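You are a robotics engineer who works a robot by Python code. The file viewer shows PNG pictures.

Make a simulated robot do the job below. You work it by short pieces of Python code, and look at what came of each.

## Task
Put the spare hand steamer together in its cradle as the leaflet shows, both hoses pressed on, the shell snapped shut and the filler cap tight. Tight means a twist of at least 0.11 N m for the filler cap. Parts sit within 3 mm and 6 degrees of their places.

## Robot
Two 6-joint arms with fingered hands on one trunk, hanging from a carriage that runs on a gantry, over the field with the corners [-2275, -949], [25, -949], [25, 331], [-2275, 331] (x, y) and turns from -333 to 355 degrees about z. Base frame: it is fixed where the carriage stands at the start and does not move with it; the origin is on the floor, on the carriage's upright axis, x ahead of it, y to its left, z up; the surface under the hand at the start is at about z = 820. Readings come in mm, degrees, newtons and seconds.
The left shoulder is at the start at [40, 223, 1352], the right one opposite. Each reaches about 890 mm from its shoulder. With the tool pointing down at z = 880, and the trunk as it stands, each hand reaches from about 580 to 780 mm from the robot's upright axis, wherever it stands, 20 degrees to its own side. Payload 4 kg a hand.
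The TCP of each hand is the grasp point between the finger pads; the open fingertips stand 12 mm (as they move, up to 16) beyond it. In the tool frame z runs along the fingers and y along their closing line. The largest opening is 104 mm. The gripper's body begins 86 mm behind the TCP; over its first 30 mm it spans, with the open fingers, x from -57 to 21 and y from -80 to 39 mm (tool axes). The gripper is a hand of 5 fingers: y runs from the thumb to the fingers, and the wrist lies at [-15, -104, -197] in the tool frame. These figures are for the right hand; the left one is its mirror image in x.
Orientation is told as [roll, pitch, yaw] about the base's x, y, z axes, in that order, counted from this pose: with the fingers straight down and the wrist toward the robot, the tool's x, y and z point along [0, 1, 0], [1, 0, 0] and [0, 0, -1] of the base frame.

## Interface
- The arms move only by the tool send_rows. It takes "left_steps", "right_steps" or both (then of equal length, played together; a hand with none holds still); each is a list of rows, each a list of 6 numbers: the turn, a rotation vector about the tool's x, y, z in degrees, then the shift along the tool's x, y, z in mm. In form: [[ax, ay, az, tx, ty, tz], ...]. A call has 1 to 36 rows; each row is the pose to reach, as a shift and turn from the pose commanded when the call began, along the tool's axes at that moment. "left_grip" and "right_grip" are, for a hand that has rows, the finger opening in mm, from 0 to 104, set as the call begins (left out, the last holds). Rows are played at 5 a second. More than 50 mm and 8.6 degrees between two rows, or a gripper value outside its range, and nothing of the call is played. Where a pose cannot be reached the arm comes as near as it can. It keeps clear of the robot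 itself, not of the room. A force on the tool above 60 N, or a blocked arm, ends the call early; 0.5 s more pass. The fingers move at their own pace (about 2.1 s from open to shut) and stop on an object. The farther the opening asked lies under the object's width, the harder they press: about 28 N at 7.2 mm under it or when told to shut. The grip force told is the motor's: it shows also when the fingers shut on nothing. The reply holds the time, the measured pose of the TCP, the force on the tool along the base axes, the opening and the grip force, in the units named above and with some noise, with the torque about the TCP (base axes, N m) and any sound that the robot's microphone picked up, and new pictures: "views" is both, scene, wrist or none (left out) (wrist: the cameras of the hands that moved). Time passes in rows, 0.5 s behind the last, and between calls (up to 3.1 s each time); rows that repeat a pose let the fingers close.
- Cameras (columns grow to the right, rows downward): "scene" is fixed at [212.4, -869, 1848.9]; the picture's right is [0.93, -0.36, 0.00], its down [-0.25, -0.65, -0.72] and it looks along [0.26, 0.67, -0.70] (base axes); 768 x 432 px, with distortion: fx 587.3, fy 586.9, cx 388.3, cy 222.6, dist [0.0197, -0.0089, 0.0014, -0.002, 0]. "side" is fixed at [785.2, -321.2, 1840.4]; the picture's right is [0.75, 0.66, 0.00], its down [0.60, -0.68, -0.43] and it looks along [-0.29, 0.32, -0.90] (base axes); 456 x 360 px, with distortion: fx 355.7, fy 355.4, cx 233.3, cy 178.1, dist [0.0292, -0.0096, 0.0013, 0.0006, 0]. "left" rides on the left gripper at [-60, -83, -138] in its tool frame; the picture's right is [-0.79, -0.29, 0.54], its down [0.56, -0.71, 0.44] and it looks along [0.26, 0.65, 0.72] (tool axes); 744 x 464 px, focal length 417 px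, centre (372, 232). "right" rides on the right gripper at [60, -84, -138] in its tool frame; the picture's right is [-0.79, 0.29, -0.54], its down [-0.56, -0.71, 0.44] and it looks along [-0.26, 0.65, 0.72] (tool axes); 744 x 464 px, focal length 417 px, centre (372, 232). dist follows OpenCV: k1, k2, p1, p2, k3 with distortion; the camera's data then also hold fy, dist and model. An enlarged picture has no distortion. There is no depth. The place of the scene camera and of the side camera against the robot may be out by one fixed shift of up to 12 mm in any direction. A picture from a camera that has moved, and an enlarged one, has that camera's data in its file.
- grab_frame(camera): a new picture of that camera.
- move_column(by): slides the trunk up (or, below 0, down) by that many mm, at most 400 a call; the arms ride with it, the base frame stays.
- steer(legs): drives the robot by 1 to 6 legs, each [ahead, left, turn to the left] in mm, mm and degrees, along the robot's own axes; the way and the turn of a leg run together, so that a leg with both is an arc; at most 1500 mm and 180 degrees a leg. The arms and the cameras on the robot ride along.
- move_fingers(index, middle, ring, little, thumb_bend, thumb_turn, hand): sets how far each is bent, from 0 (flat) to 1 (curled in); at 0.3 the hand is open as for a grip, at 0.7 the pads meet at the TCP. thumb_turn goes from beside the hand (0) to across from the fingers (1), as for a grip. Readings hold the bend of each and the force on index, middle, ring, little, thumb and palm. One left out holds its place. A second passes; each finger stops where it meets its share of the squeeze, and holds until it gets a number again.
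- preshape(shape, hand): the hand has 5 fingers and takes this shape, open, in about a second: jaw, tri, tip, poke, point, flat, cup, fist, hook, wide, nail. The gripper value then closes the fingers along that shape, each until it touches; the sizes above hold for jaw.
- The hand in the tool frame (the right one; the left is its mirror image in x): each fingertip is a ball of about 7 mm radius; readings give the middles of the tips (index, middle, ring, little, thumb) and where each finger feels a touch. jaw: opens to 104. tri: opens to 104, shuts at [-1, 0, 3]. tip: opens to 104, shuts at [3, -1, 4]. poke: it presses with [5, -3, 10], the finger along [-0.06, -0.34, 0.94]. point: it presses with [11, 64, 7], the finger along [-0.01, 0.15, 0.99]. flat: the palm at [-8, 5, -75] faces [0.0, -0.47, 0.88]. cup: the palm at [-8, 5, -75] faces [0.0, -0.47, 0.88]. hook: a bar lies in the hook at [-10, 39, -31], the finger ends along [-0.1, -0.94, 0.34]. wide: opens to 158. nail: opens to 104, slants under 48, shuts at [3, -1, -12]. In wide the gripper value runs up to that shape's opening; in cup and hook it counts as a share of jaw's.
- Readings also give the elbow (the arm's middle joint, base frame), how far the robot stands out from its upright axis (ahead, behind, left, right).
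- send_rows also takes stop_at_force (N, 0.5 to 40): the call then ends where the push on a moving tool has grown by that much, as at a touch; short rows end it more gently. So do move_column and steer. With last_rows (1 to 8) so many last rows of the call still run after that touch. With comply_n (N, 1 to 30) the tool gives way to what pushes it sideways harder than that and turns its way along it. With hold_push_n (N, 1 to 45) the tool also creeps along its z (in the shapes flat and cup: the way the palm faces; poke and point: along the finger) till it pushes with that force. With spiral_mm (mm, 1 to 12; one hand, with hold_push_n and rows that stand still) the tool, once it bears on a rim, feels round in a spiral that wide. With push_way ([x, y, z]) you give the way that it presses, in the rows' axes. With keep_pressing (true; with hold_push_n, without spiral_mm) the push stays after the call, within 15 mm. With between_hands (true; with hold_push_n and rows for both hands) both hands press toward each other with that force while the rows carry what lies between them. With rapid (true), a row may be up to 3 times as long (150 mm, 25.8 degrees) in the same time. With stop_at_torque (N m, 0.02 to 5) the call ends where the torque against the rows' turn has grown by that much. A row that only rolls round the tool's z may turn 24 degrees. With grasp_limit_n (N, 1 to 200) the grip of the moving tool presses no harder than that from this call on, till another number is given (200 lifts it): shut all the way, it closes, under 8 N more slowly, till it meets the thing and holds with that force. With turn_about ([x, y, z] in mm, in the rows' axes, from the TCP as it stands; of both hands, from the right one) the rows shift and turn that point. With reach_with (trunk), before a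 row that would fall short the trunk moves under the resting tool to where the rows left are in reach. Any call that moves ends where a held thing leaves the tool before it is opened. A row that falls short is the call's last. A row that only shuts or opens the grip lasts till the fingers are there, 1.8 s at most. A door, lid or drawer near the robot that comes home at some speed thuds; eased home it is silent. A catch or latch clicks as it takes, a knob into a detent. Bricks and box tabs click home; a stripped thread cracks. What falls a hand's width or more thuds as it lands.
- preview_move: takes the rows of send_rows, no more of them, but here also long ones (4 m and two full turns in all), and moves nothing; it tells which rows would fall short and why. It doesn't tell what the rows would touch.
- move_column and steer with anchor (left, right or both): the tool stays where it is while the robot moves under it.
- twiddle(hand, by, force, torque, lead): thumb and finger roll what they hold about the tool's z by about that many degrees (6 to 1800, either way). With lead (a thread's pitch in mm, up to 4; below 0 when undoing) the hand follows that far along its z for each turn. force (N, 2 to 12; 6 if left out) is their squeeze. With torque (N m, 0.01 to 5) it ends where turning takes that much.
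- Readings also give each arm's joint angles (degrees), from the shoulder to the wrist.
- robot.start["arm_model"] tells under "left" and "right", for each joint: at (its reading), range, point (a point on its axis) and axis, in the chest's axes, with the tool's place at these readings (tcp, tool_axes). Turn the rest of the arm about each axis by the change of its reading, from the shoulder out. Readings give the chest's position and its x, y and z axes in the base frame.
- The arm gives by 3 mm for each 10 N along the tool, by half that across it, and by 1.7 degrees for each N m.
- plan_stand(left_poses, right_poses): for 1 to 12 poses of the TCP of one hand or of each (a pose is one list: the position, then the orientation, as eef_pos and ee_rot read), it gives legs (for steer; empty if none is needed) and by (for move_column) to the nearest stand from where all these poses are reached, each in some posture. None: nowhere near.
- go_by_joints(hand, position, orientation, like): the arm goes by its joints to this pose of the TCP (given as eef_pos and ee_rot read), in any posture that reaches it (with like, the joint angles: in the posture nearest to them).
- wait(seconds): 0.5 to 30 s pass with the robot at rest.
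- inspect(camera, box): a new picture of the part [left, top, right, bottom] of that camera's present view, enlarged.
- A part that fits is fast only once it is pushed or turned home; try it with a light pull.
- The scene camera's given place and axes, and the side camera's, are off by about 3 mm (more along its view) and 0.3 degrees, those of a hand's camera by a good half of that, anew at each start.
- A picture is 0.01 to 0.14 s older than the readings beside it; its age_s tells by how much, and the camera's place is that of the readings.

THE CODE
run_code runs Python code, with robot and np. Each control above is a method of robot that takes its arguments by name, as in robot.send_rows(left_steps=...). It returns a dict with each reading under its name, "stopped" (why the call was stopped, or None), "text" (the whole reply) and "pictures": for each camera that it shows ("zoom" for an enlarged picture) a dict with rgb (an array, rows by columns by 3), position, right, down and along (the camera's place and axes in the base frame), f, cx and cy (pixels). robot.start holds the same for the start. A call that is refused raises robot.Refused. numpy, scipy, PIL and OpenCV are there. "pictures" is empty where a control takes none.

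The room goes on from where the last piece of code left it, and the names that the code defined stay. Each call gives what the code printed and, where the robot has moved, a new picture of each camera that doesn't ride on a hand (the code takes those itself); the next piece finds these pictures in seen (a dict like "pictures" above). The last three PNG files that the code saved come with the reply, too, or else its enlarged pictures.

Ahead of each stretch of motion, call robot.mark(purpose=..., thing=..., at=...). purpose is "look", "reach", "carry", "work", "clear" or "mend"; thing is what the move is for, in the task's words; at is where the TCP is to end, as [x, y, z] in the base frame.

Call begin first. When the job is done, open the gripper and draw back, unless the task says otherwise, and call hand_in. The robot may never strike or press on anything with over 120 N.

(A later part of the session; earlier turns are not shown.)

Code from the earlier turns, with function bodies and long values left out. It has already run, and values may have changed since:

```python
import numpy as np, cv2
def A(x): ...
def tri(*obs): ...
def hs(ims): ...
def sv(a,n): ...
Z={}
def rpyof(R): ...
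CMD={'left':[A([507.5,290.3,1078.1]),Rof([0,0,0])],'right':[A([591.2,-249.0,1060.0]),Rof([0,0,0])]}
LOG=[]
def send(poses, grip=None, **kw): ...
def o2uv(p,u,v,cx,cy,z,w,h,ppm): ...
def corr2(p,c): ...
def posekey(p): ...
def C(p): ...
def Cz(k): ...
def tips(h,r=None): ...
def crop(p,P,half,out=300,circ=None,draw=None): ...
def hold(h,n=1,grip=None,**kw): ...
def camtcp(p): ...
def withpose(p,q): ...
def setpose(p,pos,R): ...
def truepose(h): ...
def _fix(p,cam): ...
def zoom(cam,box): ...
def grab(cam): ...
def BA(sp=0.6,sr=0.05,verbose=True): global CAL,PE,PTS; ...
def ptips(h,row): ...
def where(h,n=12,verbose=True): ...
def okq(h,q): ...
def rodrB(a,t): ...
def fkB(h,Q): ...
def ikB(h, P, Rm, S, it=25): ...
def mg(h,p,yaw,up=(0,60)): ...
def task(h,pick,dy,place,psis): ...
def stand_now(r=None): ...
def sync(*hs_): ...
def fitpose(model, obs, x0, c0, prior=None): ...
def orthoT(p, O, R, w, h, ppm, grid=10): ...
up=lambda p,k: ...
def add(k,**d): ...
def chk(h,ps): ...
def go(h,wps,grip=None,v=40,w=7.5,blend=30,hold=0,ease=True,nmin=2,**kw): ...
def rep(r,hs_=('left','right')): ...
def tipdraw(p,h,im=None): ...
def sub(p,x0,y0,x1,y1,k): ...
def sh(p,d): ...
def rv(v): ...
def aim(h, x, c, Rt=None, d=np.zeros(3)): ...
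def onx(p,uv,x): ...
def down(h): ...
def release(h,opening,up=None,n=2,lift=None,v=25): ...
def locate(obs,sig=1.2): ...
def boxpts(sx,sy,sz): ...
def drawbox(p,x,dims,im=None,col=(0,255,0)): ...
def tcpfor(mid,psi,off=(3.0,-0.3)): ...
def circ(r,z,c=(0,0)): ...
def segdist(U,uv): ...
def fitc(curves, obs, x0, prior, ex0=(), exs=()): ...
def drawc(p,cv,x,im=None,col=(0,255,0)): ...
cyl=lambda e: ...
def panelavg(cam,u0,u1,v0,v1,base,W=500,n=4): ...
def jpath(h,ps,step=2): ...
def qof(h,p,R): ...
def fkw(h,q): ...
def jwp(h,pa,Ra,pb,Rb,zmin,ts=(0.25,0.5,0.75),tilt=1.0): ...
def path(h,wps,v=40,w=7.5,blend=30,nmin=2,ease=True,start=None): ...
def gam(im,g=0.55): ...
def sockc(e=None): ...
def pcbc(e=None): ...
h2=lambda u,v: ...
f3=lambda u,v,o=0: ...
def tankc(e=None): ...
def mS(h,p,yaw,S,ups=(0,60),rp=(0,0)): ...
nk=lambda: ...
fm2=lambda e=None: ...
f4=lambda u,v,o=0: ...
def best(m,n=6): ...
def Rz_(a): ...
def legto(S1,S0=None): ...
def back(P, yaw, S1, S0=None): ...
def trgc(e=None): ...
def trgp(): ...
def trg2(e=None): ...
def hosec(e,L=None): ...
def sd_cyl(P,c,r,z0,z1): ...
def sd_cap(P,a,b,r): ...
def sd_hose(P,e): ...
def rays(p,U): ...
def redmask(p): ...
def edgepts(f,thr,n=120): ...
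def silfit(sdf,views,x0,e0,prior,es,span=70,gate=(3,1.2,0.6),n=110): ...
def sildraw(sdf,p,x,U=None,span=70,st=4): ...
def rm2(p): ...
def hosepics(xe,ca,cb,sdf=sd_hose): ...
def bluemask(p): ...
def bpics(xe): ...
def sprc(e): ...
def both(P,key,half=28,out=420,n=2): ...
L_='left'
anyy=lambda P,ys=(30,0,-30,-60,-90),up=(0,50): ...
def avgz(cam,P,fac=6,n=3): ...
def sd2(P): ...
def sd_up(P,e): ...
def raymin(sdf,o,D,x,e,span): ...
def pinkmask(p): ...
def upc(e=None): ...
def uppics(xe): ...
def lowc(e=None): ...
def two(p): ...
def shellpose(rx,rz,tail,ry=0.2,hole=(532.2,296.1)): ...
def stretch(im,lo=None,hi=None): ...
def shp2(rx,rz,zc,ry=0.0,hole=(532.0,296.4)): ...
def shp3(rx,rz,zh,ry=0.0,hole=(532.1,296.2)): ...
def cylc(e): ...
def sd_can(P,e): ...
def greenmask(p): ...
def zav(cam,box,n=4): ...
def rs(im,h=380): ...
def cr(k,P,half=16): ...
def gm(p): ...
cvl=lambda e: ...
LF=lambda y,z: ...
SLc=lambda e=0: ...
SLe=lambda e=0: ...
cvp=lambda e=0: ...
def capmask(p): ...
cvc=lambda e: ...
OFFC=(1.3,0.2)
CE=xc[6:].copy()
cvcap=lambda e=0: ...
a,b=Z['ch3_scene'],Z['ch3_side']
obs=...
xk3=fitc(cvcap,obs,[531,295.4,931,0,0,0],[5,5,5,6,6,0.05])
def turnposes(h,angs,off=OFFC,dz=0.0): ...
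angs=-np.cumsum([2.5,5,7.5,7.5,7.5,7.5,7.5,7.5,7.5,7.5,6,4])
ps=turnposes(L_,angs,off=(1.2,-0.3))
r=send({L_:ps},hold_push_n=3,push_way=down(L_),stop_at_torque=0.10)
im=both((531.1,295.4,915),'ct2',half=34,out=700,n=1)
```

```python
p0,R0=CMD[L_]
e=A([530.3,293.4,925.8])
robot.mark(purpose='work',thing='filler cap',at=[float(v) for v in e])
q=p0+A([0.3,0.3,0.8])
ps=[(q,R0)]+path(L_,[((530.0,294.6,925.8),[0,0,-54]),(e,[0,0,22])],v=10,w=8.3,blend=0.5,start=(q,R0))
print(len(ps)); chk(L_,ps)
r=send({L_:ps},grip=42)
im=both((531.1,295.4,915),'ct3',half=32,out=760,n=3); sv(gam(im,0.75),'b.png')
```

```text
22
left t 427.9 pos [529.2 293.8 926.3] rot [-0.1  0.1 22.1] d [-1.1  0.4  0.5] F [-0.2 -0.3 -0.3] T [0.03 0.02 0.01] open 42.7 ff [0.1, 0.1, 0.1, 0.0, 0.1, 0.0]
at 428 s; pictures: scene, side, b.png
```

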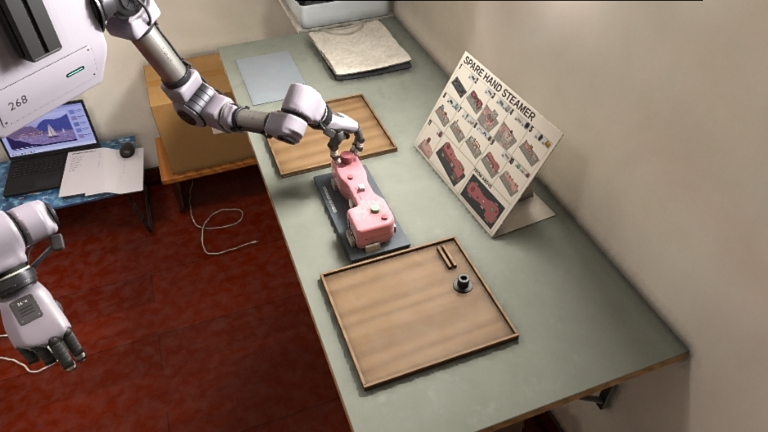

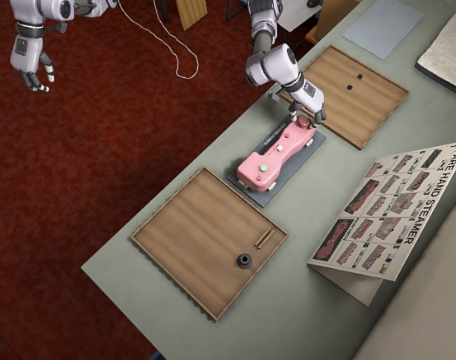

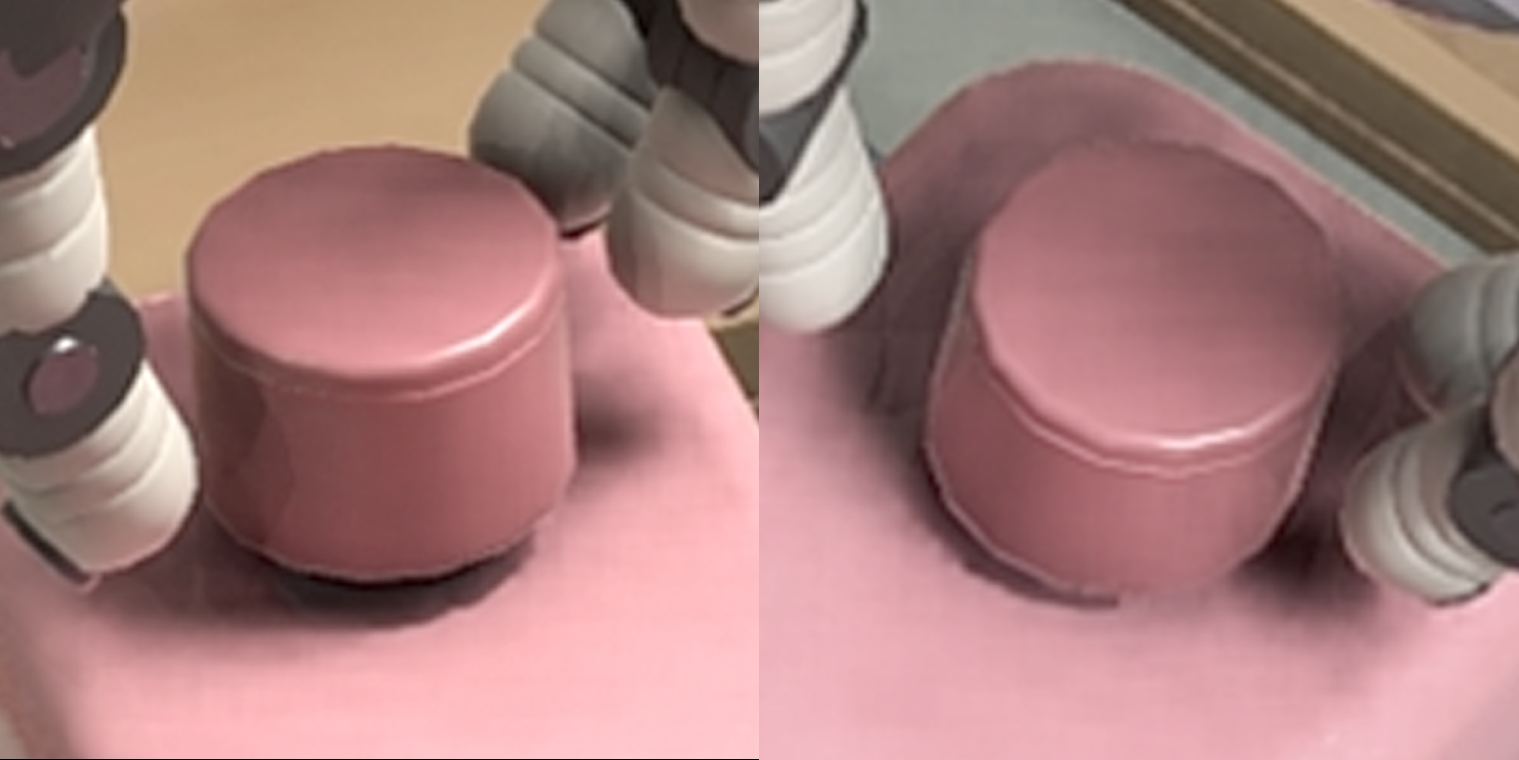

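```python
a,b=Z['ct3_scene'],Z['ct3_side']
obs=[(a,'top',[(187,258),(210,208),(262,168),(325,148),(390,144),(455,155),(515,178),(552,218),(562,255)]),(a,'bot',[(203,495),(232,540),(290,571),(360,581),(430,575),(500,554),(552,510),(575,465)]),
     (b,'top',[(218,250),(245,198),(300,157),(360,139),(425,143),(485,168),(540,215),(572,270)]),(b,'bot',[(168,410),(169,460),(190,510),(240,562),(305,593),(385,600),(455,580),(505,538),(535,488)])]
xk4=fitc(cvcap,obs,[531,295.4,928,0,0,0],[5,5,5,6,6,0.05]); print('bottom',xk4[:3]+rv(xk4[3:6])@A([0,0,-CE[1]]))
sv(hs([drawc(p,cvcap(),xk4,gam(p['rgb'],0.7).astype('uint8').copy()) for p in(a,b)]),'a.png')
W={}
for n,(u,v) in {'itip':((690,235),(667,518)),'mtip':((552,145),(733,335)),'ttip':((108,480),(38,240))}.items():
    X,e=tri((a,u),(b,v)); W[n]=X; print(n,np.round(X,1),e,'tool',np.round(CMD[L_][1].T@(X-CMD[L_][0]),1))
print('cap in tool',CMD[L_][1].T@(xk4[:3]-CMD[L_][0]),r['left_fingertips'])
```

```text
fit [530.92 293.26 928.85   2.97   0.44  -0.  ] res [-0.2, -0.3, -0.3, -0.3, -0.1, -0.0, -0.3, -0.1, 0.2, -0.0, -0.4, -0.4, -0.0, 0.2, -0.0, 0.1, -0.2, 0.7, 0.3, -0.0, -0.3, -0.2, 0.1, 0.4, 0.3, 0.2, -0.0, -0.1, -0.2, -0.3, -0.3, -0.2, 0.1, 0.1]
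bottom [530.76 294.36 907.61]
itip [559.1 295.4 922.5] [0.1, 0.1] tool [-9.  27.5  3.3]
mtip [552.5 314.2 921. ] [0.5, 0.5] tool [11.  28.4  4.8]
ttip [503.4 282.6 921.9] [0.4, 0.4] tool [  0.  -29.    3.9]
cap in tool [-0.36  0.53 -3.05] [[-8.7, 28.3, 4.2], [10.0, 28.4, 4.0], [26.1, -7.4, -56.2], [42.1, -9.7, -61.7], [0.8, -29.4, 3.3]]
at 428 s; pictures: a.png
```

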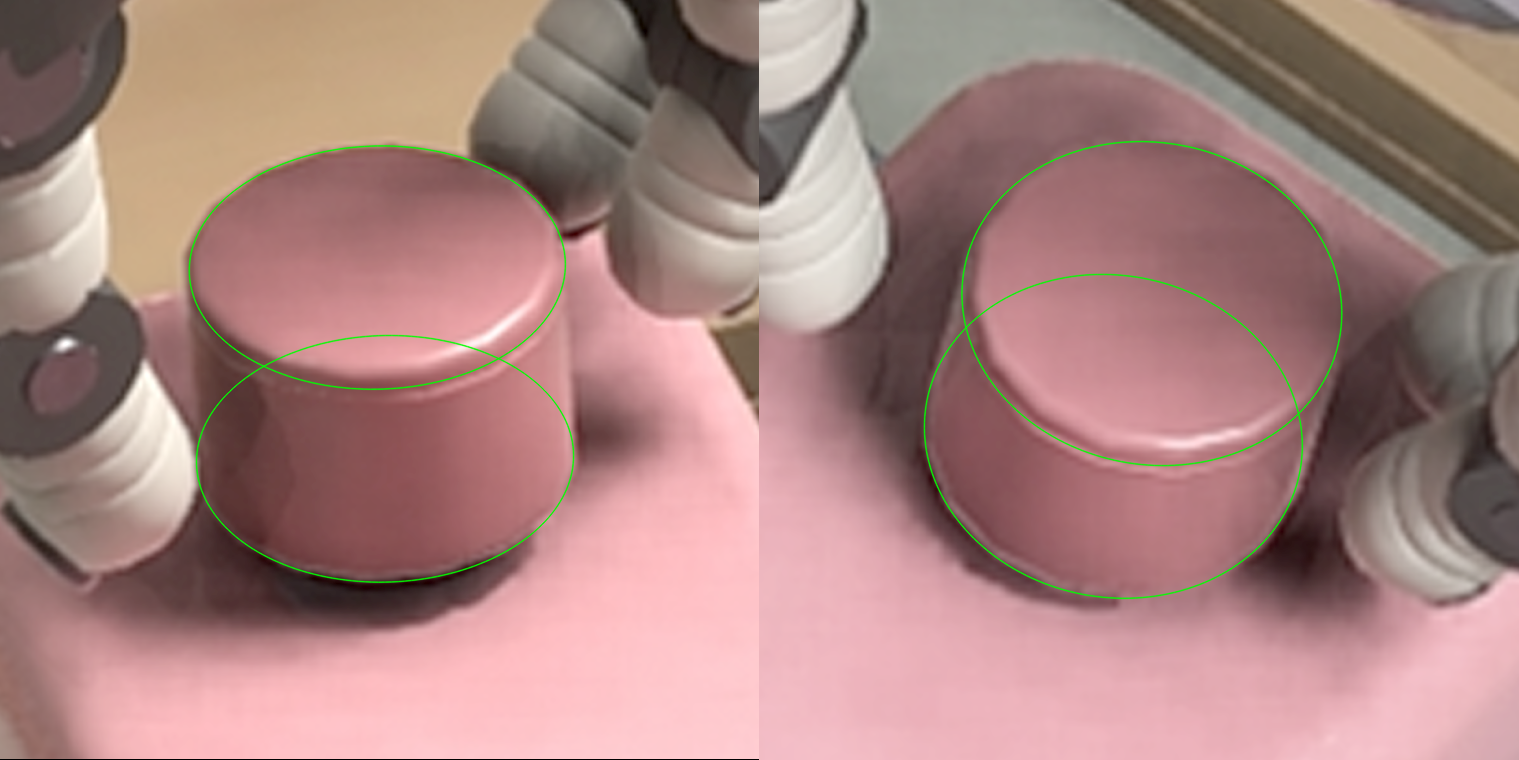

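```python
p0,R0=CMD[L_]; q=p0+A([0.5,0.0,0.4])
r=send({L_:[(q,R0)]*3},grip=18,grasp_limit_n=13)
print(r['left_fingertips'])
def stroke(total,step=7.0,off=(1.1,0.0),thr=0.08):
    st=[2.5,5]+[step]*int((total-16.5)//step)+[5.5,3.5]; st=A(st)*total/sum(st); angs=-np.cumsum(st)
    ps=turnposes(L_,angs,off=off); chk(L_,ps); y0=rpyof(CMD[L_][1])[2]
    r=send({L_:ps},hold_push_n=3,push_way=down(L_),stop_at_torque=thr)
    sync(L_); print('turned',y0-rpyof(CMD[L_][1])[2],CMD[L_][0],rpyof(CMD[L_][1]),r['left_fingertips']); return r
r=stroke(152)
im=both((531.1,295.4,915),'ct4',half=34,out=600,n=1); sv(gam(im,0.75),'b.png')
```

```text
left t 429.6 pos [529.1 293.7 926. ] rot [ 0.   0.1 21.9] d [-1.7  0.3 -0.2] F [0.  0.1 0. ] T [-0.02  0.   -0.04] open 26.5 ff [5.1, 5.7, 0.1, 0.0, 10.6, 0.0]
   >  {'left_mean force': [0.28, -0.04, 0.29], 'left_touch': [[-5.0, 16.1, 3.7], [8.1, 15.3, 3.6], None, None, [-0.1, -13.1, 0.8]]}
[[-7.0, 20.7, 4.1], [10.3, 19.0, 2.9], [27.8, -5.7, -63.9], [41.9, -8.1, -68.9], [-0.3, -18.5, 2.2]]
left t 434.6 pos [531.4 296.  923. ] rot [   0.2   -0.5 -130.3] d [0.27 0.12 1.11] F [1.8 0.8 3.7] T [-0.05  0.01 -0.01] open 26.3 ff [4.4, 6.5, 0.1, 0.0, 11.8, 0.0]
   >  {'left_touch': [[-4.5, 16.2, 3.7], [8.2, 16.3, 3.3], None, None, [-0.5, -14.2, 0.9]]}
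where left [529.39 295.07 921.74] [   0.04   -0.06 -129.94] was [531.13 295.88 921.89] read [531.4 296.  923. ] rms 0.26 tips [[-7.0, 20.2, 4.0], [10.1, 19.0, 3.1], [0.2, -19.0, 2.0]]
turned 151.943440986056 [529.39 295.07 921.74] [   0.04   -0.06 -129.94] [[-7.0, 20.7, 4.1], [10.3, 19.0, 2.9], [26.5, -5.7, -65.6], [42.6, -7.3, -70.8], [-0.3, -18.5, 2.2]]
at 435 s; pictures: scene, side, b.png
```

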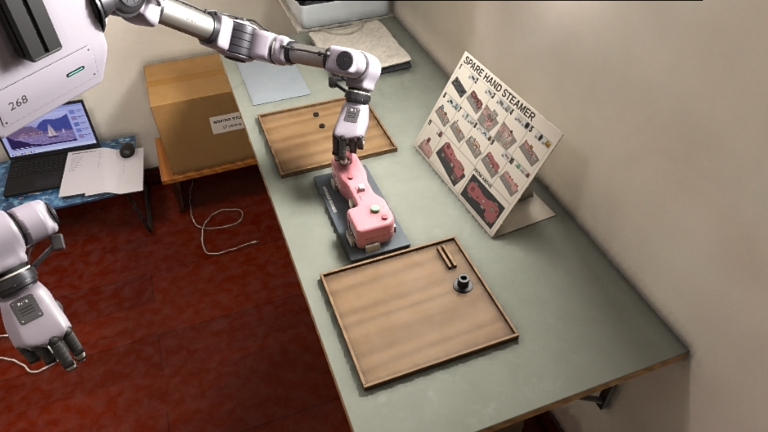

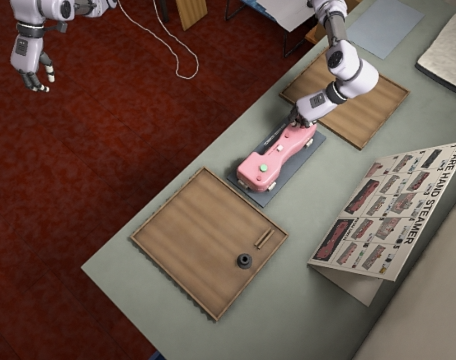

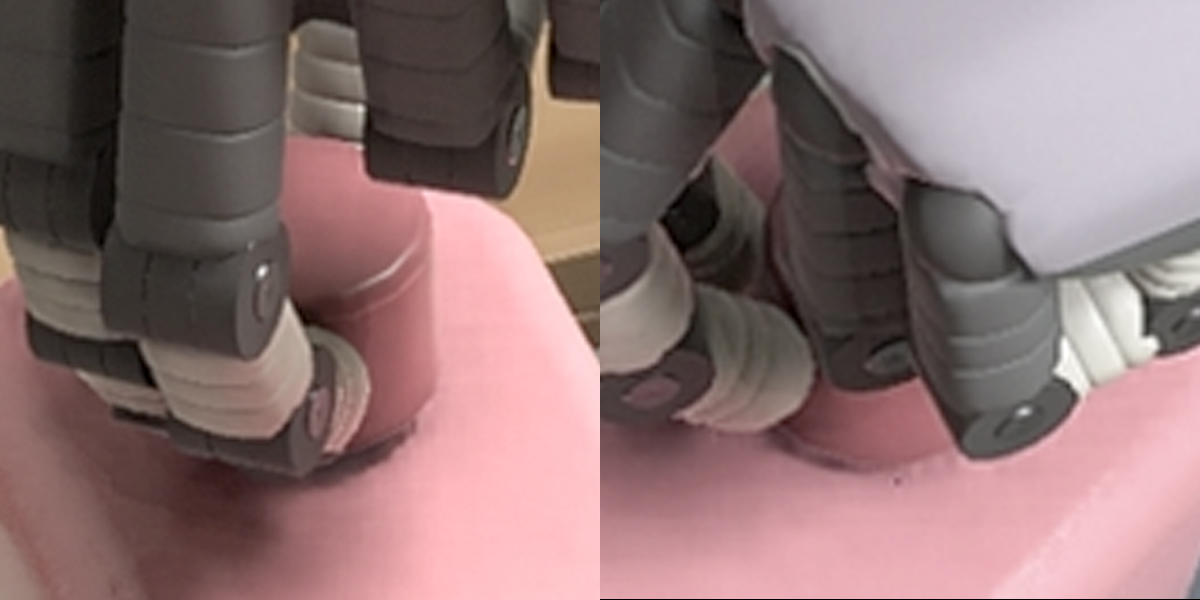

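```python
def swingback(z,yaw=22,xy=(530.4,293.3)):
    p0,R0=CMD[L_]; e=A([xy[0],xy[1],z]); q=p0+A([0,0,1.2]); y0=rpyof(R0)[2]
    ps=[(q,R0)]+path(L_,[((530.0,294.6,z),[0,0,(y0+yaw)/2]),(e,[0,0,yaw])],v=10,w=8.3,blend=0.5,start=(q,R0)); chk(L_,ps)
    return send({L_:ps},grip=42)
robot.mark(purpose='work',thing='filler cap',at=[530.4,293.3,924.3])
r=swingback(924.3)
im=both((531.1,295.4,915),'ct5',half=32,out=760,n=3); sv(gam(im,0.75),'b.png')
```

```text
left t 439.4 pos [529.  292.7 924.4] rot [ 0.   0.1 21.7] d [-1.4 -0.6  0.1] F [-0.1 -0.1  0.3] T [ 0.02 -0.03 -0.02] open 42.9 ff [0.0, 0.0, 0.1, 0.1, 0.0, 0.0]
at 439 s; pictures: scene, side, b.png
```

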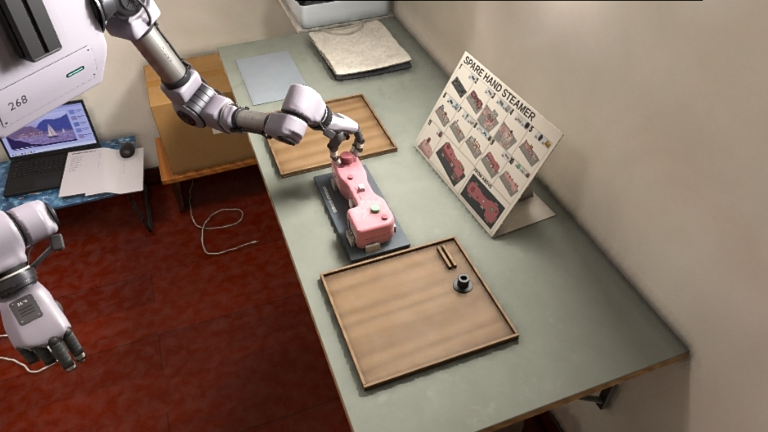

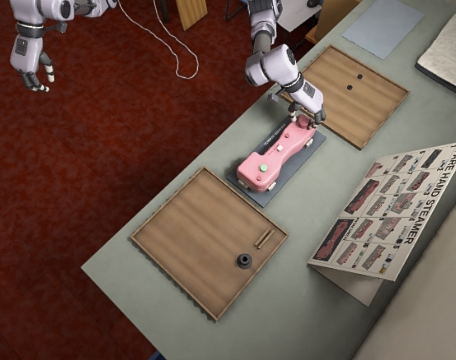

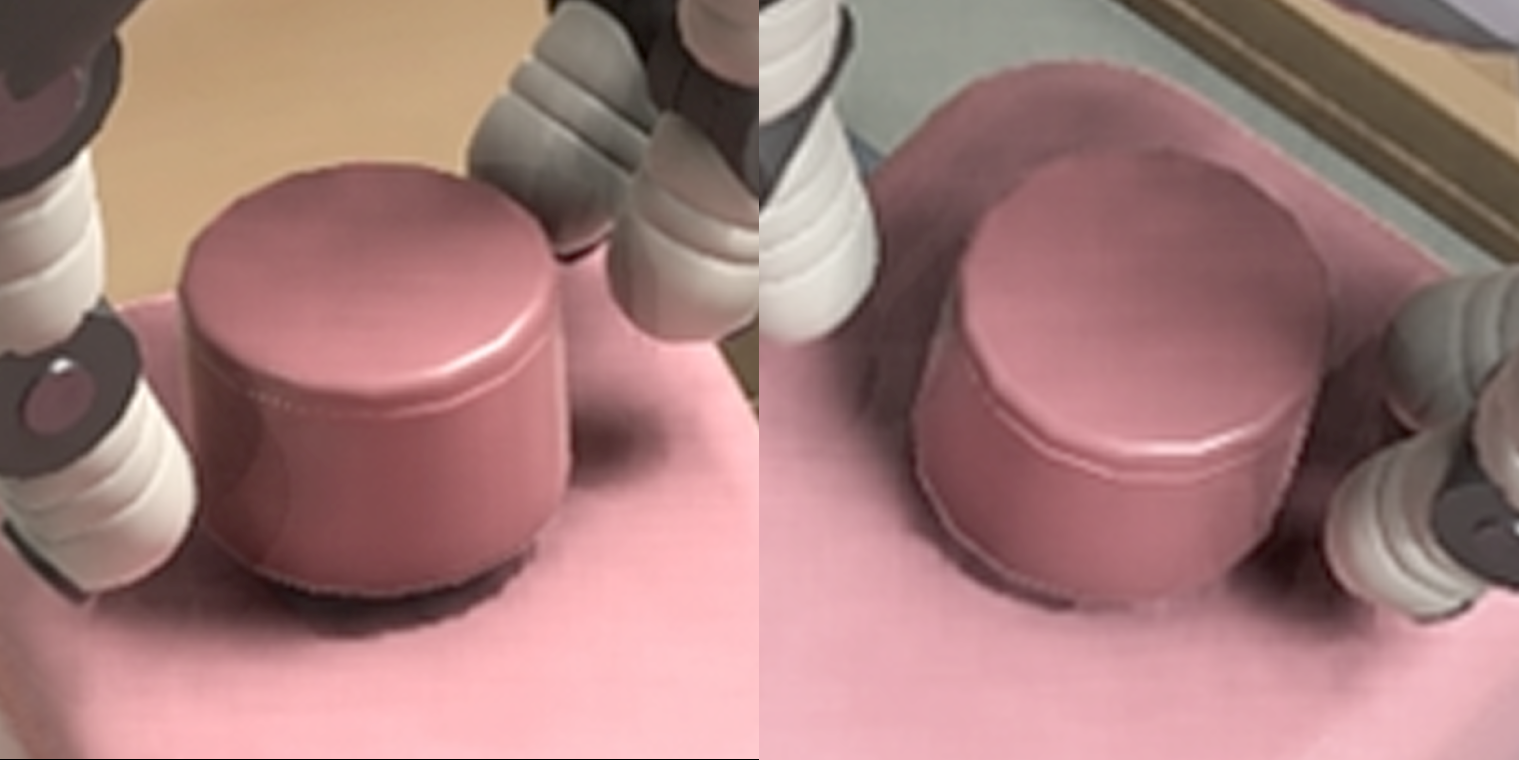

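```python
a,b=Z['ct5_scene'],Z['ct5_side']
obs=[(a,'top',[(181,283),(203,230),(256,187),(320,165),(385,162),(450,172),(508,197),(543,235),(556,275)]),(a,'bot',[(197,512),(226,556),(285,586),(355,597),(425,590),(495,568),(547,527),(570,480)]),
     (b,'top',[(207,262),(235,210),(290,170),(350,151),(415,153),(475,178),(530,224),(564,280)]),(b,'bot',[(158,420),(159,470),(180,520),(230,570),(295,599),(375,606),(445,587),(495,546),(525,497)])]
xk5=fitc(cvcap,obs,[531,295.4,927,0,0,0],[5,5,5,6,6,0.05]); print('bottom',xk5[:3]+rv(xk5[3:6])@A([0,0,-CE[1]]))
p0,R0=CMD[L_]; q=p0+A([0.3,0.2,0.3])
r=send({L_:[(q,R0)]*3},grip=18,grasp_limit_n=13)
r=stroke(152,step=5.0)
im=both((531.1,295.4,915),'ct6',half=34,out=600,n=1); sv(gam(im,0.75),'b.png')
```

```text
fit [530.39 293.33 927.21   2.17   0.54   0.  ] res [-0.2, -0.2, -0.3, -0.4, -0.2, -0.1, -0.1, 0.2, 0.3, -0.1, -0.4, -0.2, 0.1, 0.3, 0.2, 0.2, -0.2, 0.6, 0.4, 0.3, 0.0, -0.1, 0.2, 0.4, 0.3, 0.2, -0.1, -0.2, -0.2, -0.2, -0.1, -0.1, 0.1, 0.0]
bottom [530.19 294.13 905.96]
left t 441.0 pos [530.4 293.7 924.2] rot [ 0.   0.1 21.8] d [-0.3  0.2 -0.4] F [-0.1  0.2  0. ] T [ 0.01 -0.03 -0.03] open 26.0 ff [5.5, 5.0, 0.1, 0.0, 10.3, 0.0]
   >  {'left_mean force': [-0.04, 0.49, 0.23], 'left_touch': [[-5.6, 14.2, 3.3], [8.6, 13.7, 2.9], None, None, [-1.7, -14.7, 1.8]]}
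left t 447.7 pos [530.9 294.9 923.1] rot [   0.2    0.1 -130.3] d [ 0.37 -0.15  0.99] F [ 2.5 -1.   3.3] T [ 0.02 -0.01  0.07] open 25.7 ff [5.3, 5.5, 0.0, 0.0, 10.9, 0.0]
   >  {'left_touch': [[-5.9, 15.3, 2.2], [7.2, 14.2, 3.1], None, None, [-1.1, -13.9, 2.2]]}
where left [528.93 295.4  921.31] [   0.     -0.01 -130.05] was [530.53 295.05 922.11] read [530.9 294.9 923.1] rms 0.27 tips [[-6.8, 19.0, 3.9], [10.1, 18.1, 2.9], [-0.0, -19.1, 2.0]]
turned 152.0486670669007 [528.93 295.4  921.31] [   0.     -0.01 -130.05] [[-6.8, 19.1, 3.6], [9.6, 18.3, 3.0], [27.9, -5.7, -65.0], [42.9, -8.3, -69.7], [0.2, -18.7, 0.8]]
at 448 s; pictures: scene, side, b.png
```

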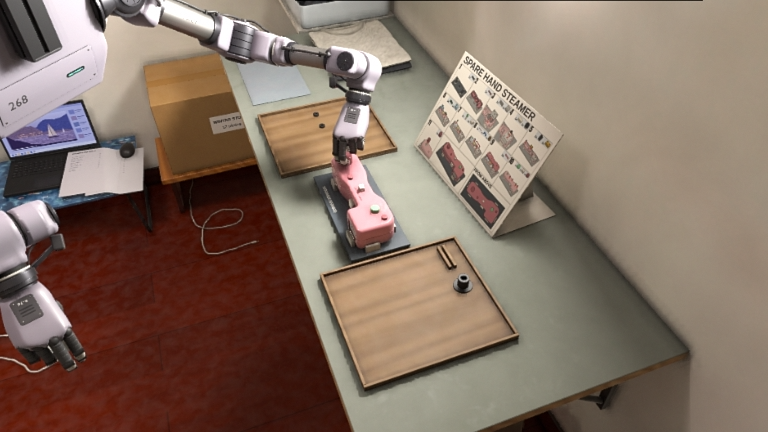

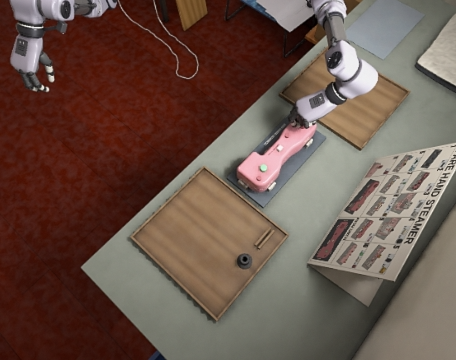

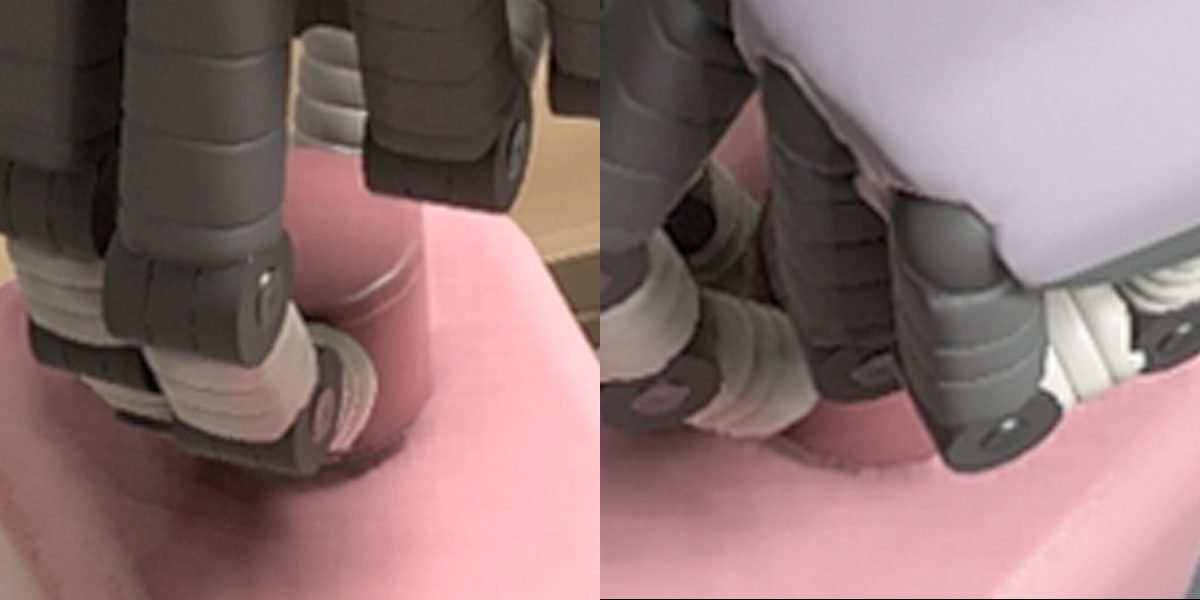

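```python
def avgT(n=12):
    T=[];Fo=[];ts=[]
    for i in range(n):
        x=robot.grab_frame(camera='side'); 
        if 'left_torque' not in x: print(list(x.keys())); return
        T.append(x['left_torque']); Fo.append(x['left_contact_force']); ts.append(x['time_s'])
    T=A(T); print('T mean',np.round(T.mean(0),3),'sd',np.round(T.std(0),3),'F',np.round(np.mean(Fo,0),2),'t',ts[0],ts[-1], T[:,2]); return T.mean(0)
avgT()
```

```text
['stopped', 'text', 'taken', 'pictures']
at 448 s; pictures: none, as the robot has not moved
```

```python
robot.mark(purpose='work',thing='filler cap',at=[530.4,293.3,923.0])
r=swingback(923.2)
im=both((531.1,295.4,915),'ct7',half=32,out=760,n=3); sv(gam(im,0.75),'b.png')
```

```text
left t 452.6 pos [530.2 293.9 923.1] rot [-0.2  0.  22.2] d [-0.2  0.6 -0.1] F [-0.6 -0.1 -0.3] T [ 0.03  0.04 -0.01] open 43.6 ff [0.0, 0.0, 0.1, 0.0, 0.1, 0.0]
at 453 s; pictures: scene, side, b.png
```

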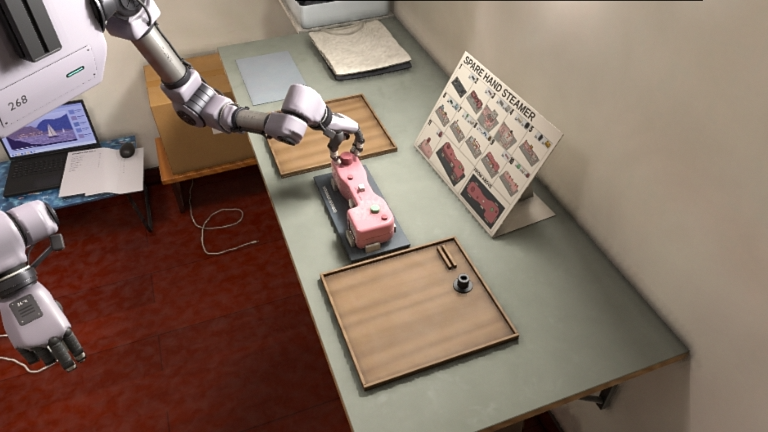

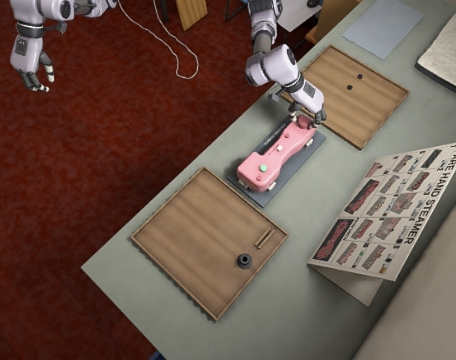

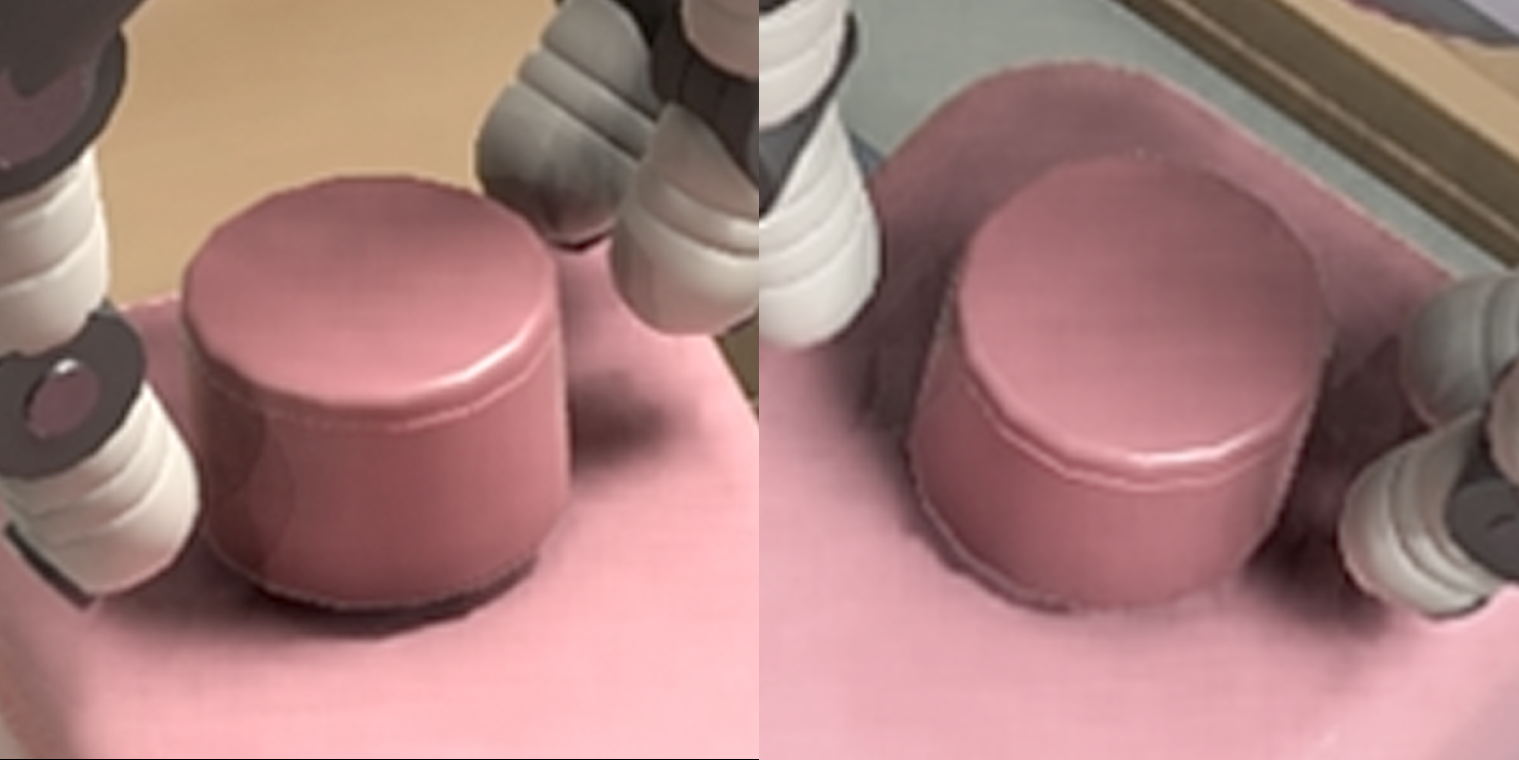

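```python
p0,R0=CMD[L_]; q=p0+A([-0.2,-0.2,0.0])
r=send({L_:[(q,R0)]*3},grip=18,grasp_limit_n=13)
r=stroke(146,step=4.3,thr=0.09)
im=both((531.1,295.4,915),'ct8',half=34,out=600,n=1); sv(gam(im,0.75),'b.png')
```

```text
left t 454.2 pos [530.  293.8 922.7] rot [-0.2  0.  22. ] d [-0.2  0.7 -0.5] F [ 0.9  0.  -0.1] T [ 0.01 -0.03 -0.03] open 27.4 ff [4.7, 5.2, 0.0, 0.0, 9.9, 0.1]
   >  {'left_mean force': [-0.05, -0.52, 0.13], 'left_touch': [[-4.9, 15.4, 2.0], [9.0, 15.5, 3.4], None, None, [1.7, -14.4, 1.6]]}
left t 461.4 pos [529.1 294.6 922.5] rot [   0.1    0.1 -124.1] d [0.06 0.33 0.75] F [0.4 2.2 2.5] T [ 0.   -0.02  0.07] open 27.1 ff [4.1, 5.2, 0.0, 0.1, 11.6, 0.1]
   >  {'left_touch': [[-4.8, 14.3, 3.8], [9.1, 14.0, 3.5], None, None, [1.3, -15.4, 1.7]]}
where left [528.77 294.84 920.45] [  -0.02    0.04 -124.  ] was [529.04 294.27 921.75] read [529.1 294.6 922.5] rms 0.28 tips [[-7.0, 18.0, 2.9], [10.0, 19.1, 2.9], [0.0, -20.0, 2.0]]
turned 145.99535693414674 [528.77 294.84 920.45] [  -0.02    0.04 -124.  ] [[-6.7, 17.6, 2.6], [9.9, 19.2, 2.5], [26.7, -4.2, -65.9], [42.9, -6.8, -71.5], [0.3, -20.2, 2.3]]
at 461 s; pictures: scene, side, b.png
```

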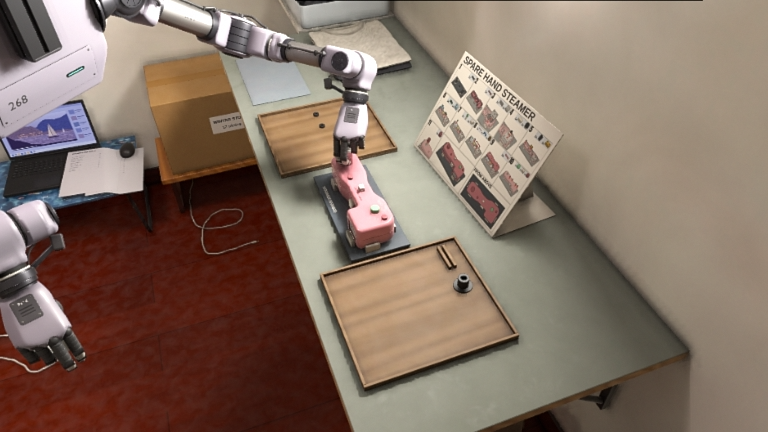

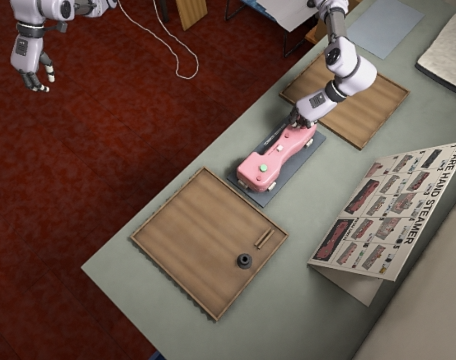

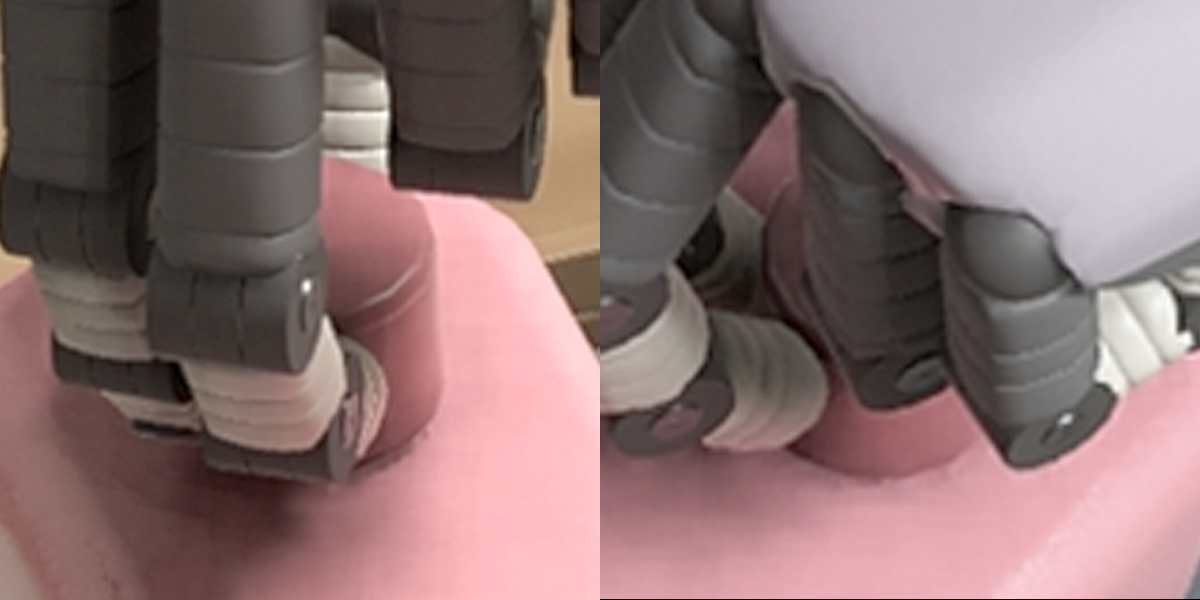

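```python
robot.mark(purpose='work',thing='filler cap',at=[530.3,293.2,922.0])
r=swingback(922.0,xy=(530.3,293.2))
im=both((531.1,295.4,915),'ct9',half=32,out=760,n=3); sv(gam(im,0.75),'b.png')
sv(hs([cv2.resize(Z[k+'_scene']['rgb'][100:700,130:630],None,fx=0.95,fy=0.95) for k in('ct3','ct5','ct7','ct9')]),'a.png')
```

```text
left t 466.1 pos [530.  294.1 921.5] rot [-0.3 -0.2 21.9] d [-0.3  0.9 -0.5] F [-0.1  0.8 -0.1] T [-0.01  0.03  0.06] open 42.6 ff [0.0, 0.0, 0.0, 0.0, 0.0, 0.1]
at 466 s; pictures: scene, side, b.png, a.png
```

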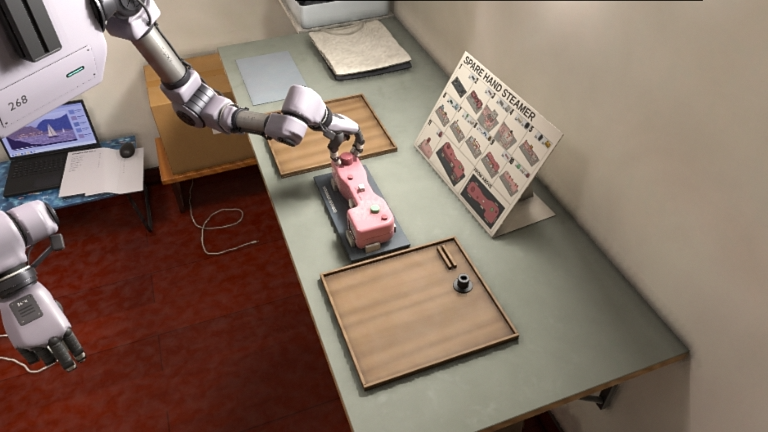

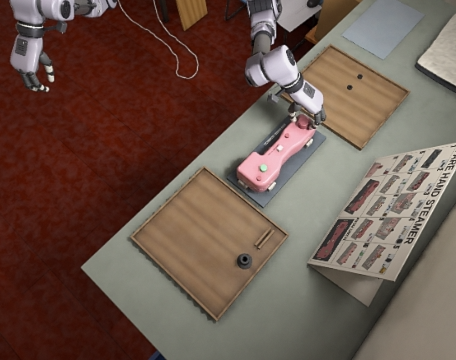

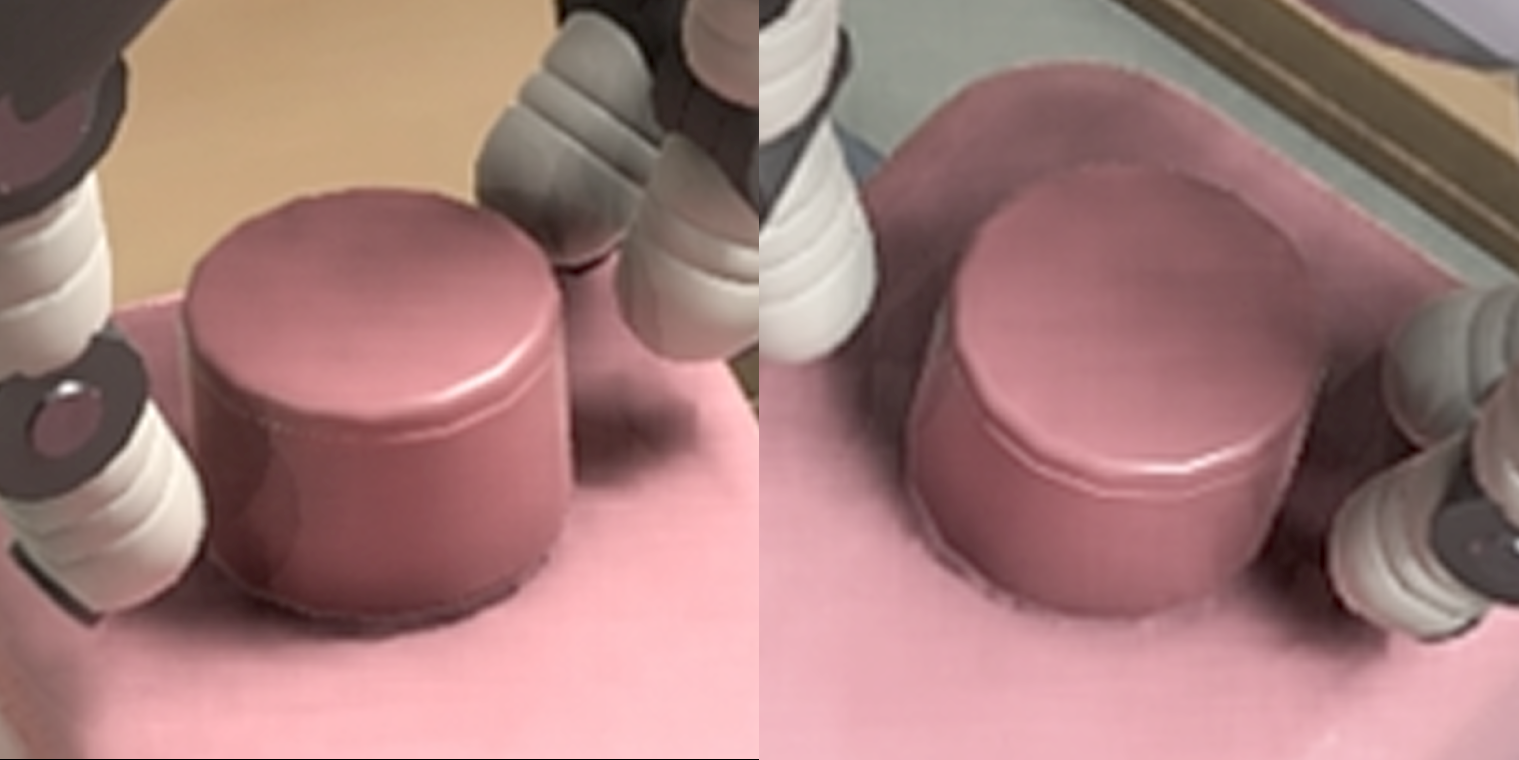

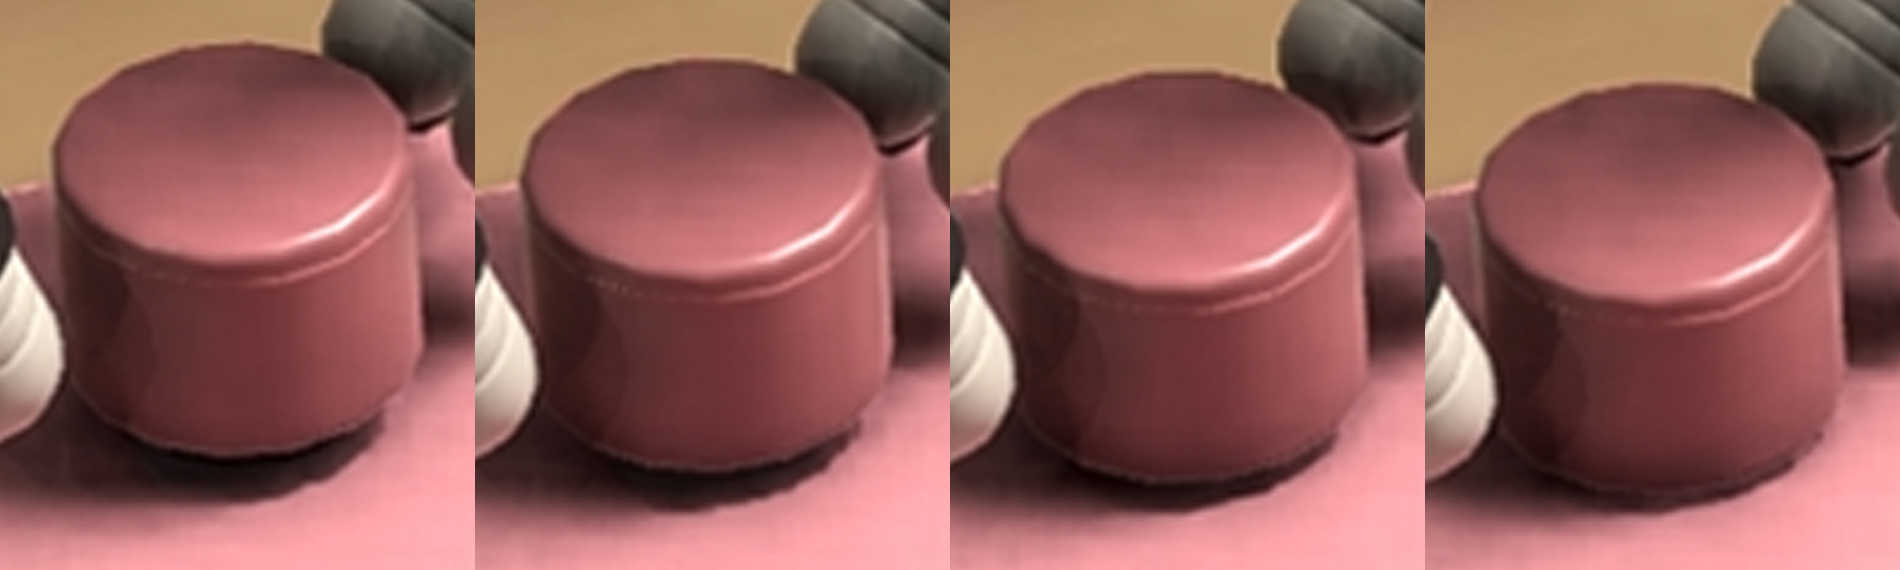

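```python
p0,R0=CMD[L_]; q=p0+A([-0.1,-0.1,0.2])
r=send({L_:[(q,R0)]*3},grip=16,grasp_limit_n=15)
r=stroke(146,step=4.3,thr=0.10)
im=both((531.1,295.4,915),'ct10',half=34,out=600,n=1); sv(gam(im,0.75),'b.png')
```

```text
left t 467.8 pos [530.2 294.1 921.1] rot [-0.1 -0.2 21.9] d [ 0.   1.  -1.1] F [-0.2  0.1  0.2] T [ 0.02 -0.01 -0.05] open 24.0 ff [5.9, 7.3, 0.0, 0.0, 13.3, 0.0]
   >  {'left_mean force': [0.3, -0.35, -0.14], 'left_touch': [[-3.8, 14.5, 3.8], [8.7, 14.4, 4.2], None, None, [1.5, -14.7, 2.0]]}
left t 474.2 pos [530.6 294.5 920.3] rot [  0.3  -0.1 -98. ] d [-0.24  0.12  0.09] F [-1.6  0.8  0.3] T [ 0.01 -0.03  0.04] open 24.0 ff [5.9, 8.4, 0.0, 0.0, 14.5, 0.0]
   > stopped in row 29 (left hand): the torque grew by the amount asked; the commanded pose is now the measured one {'left_touch': [[-5.5, 13.3, 2.8], [8.6, 12.6, 3.9], None, None, [-0.2, -14.5, 3.0]]}
where left [529.54 294.41 919.37] [  0.24   0.08 -98.32] was [530.84 294.38 920.21] read [530.6 294.5 920.3] rms 0.26 tips [[-6.9, 16.8, 2.8], [9.9, 18.1, 3.8], [-0.9, -19.9, 2.9]]
turned 120.31950925891547 [529.54 294.41 919.37] [  0.24   0.08 -98.32] [[-6.9, 16.9, 2.7], [9.8, 17.8, 3.7], [27.2, -4.9, -65.7], [42.8, -7.0, -70.4], [-1.1, -20.1, 2.9]]
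at 474 s; pictures: scene, side, b.png
```

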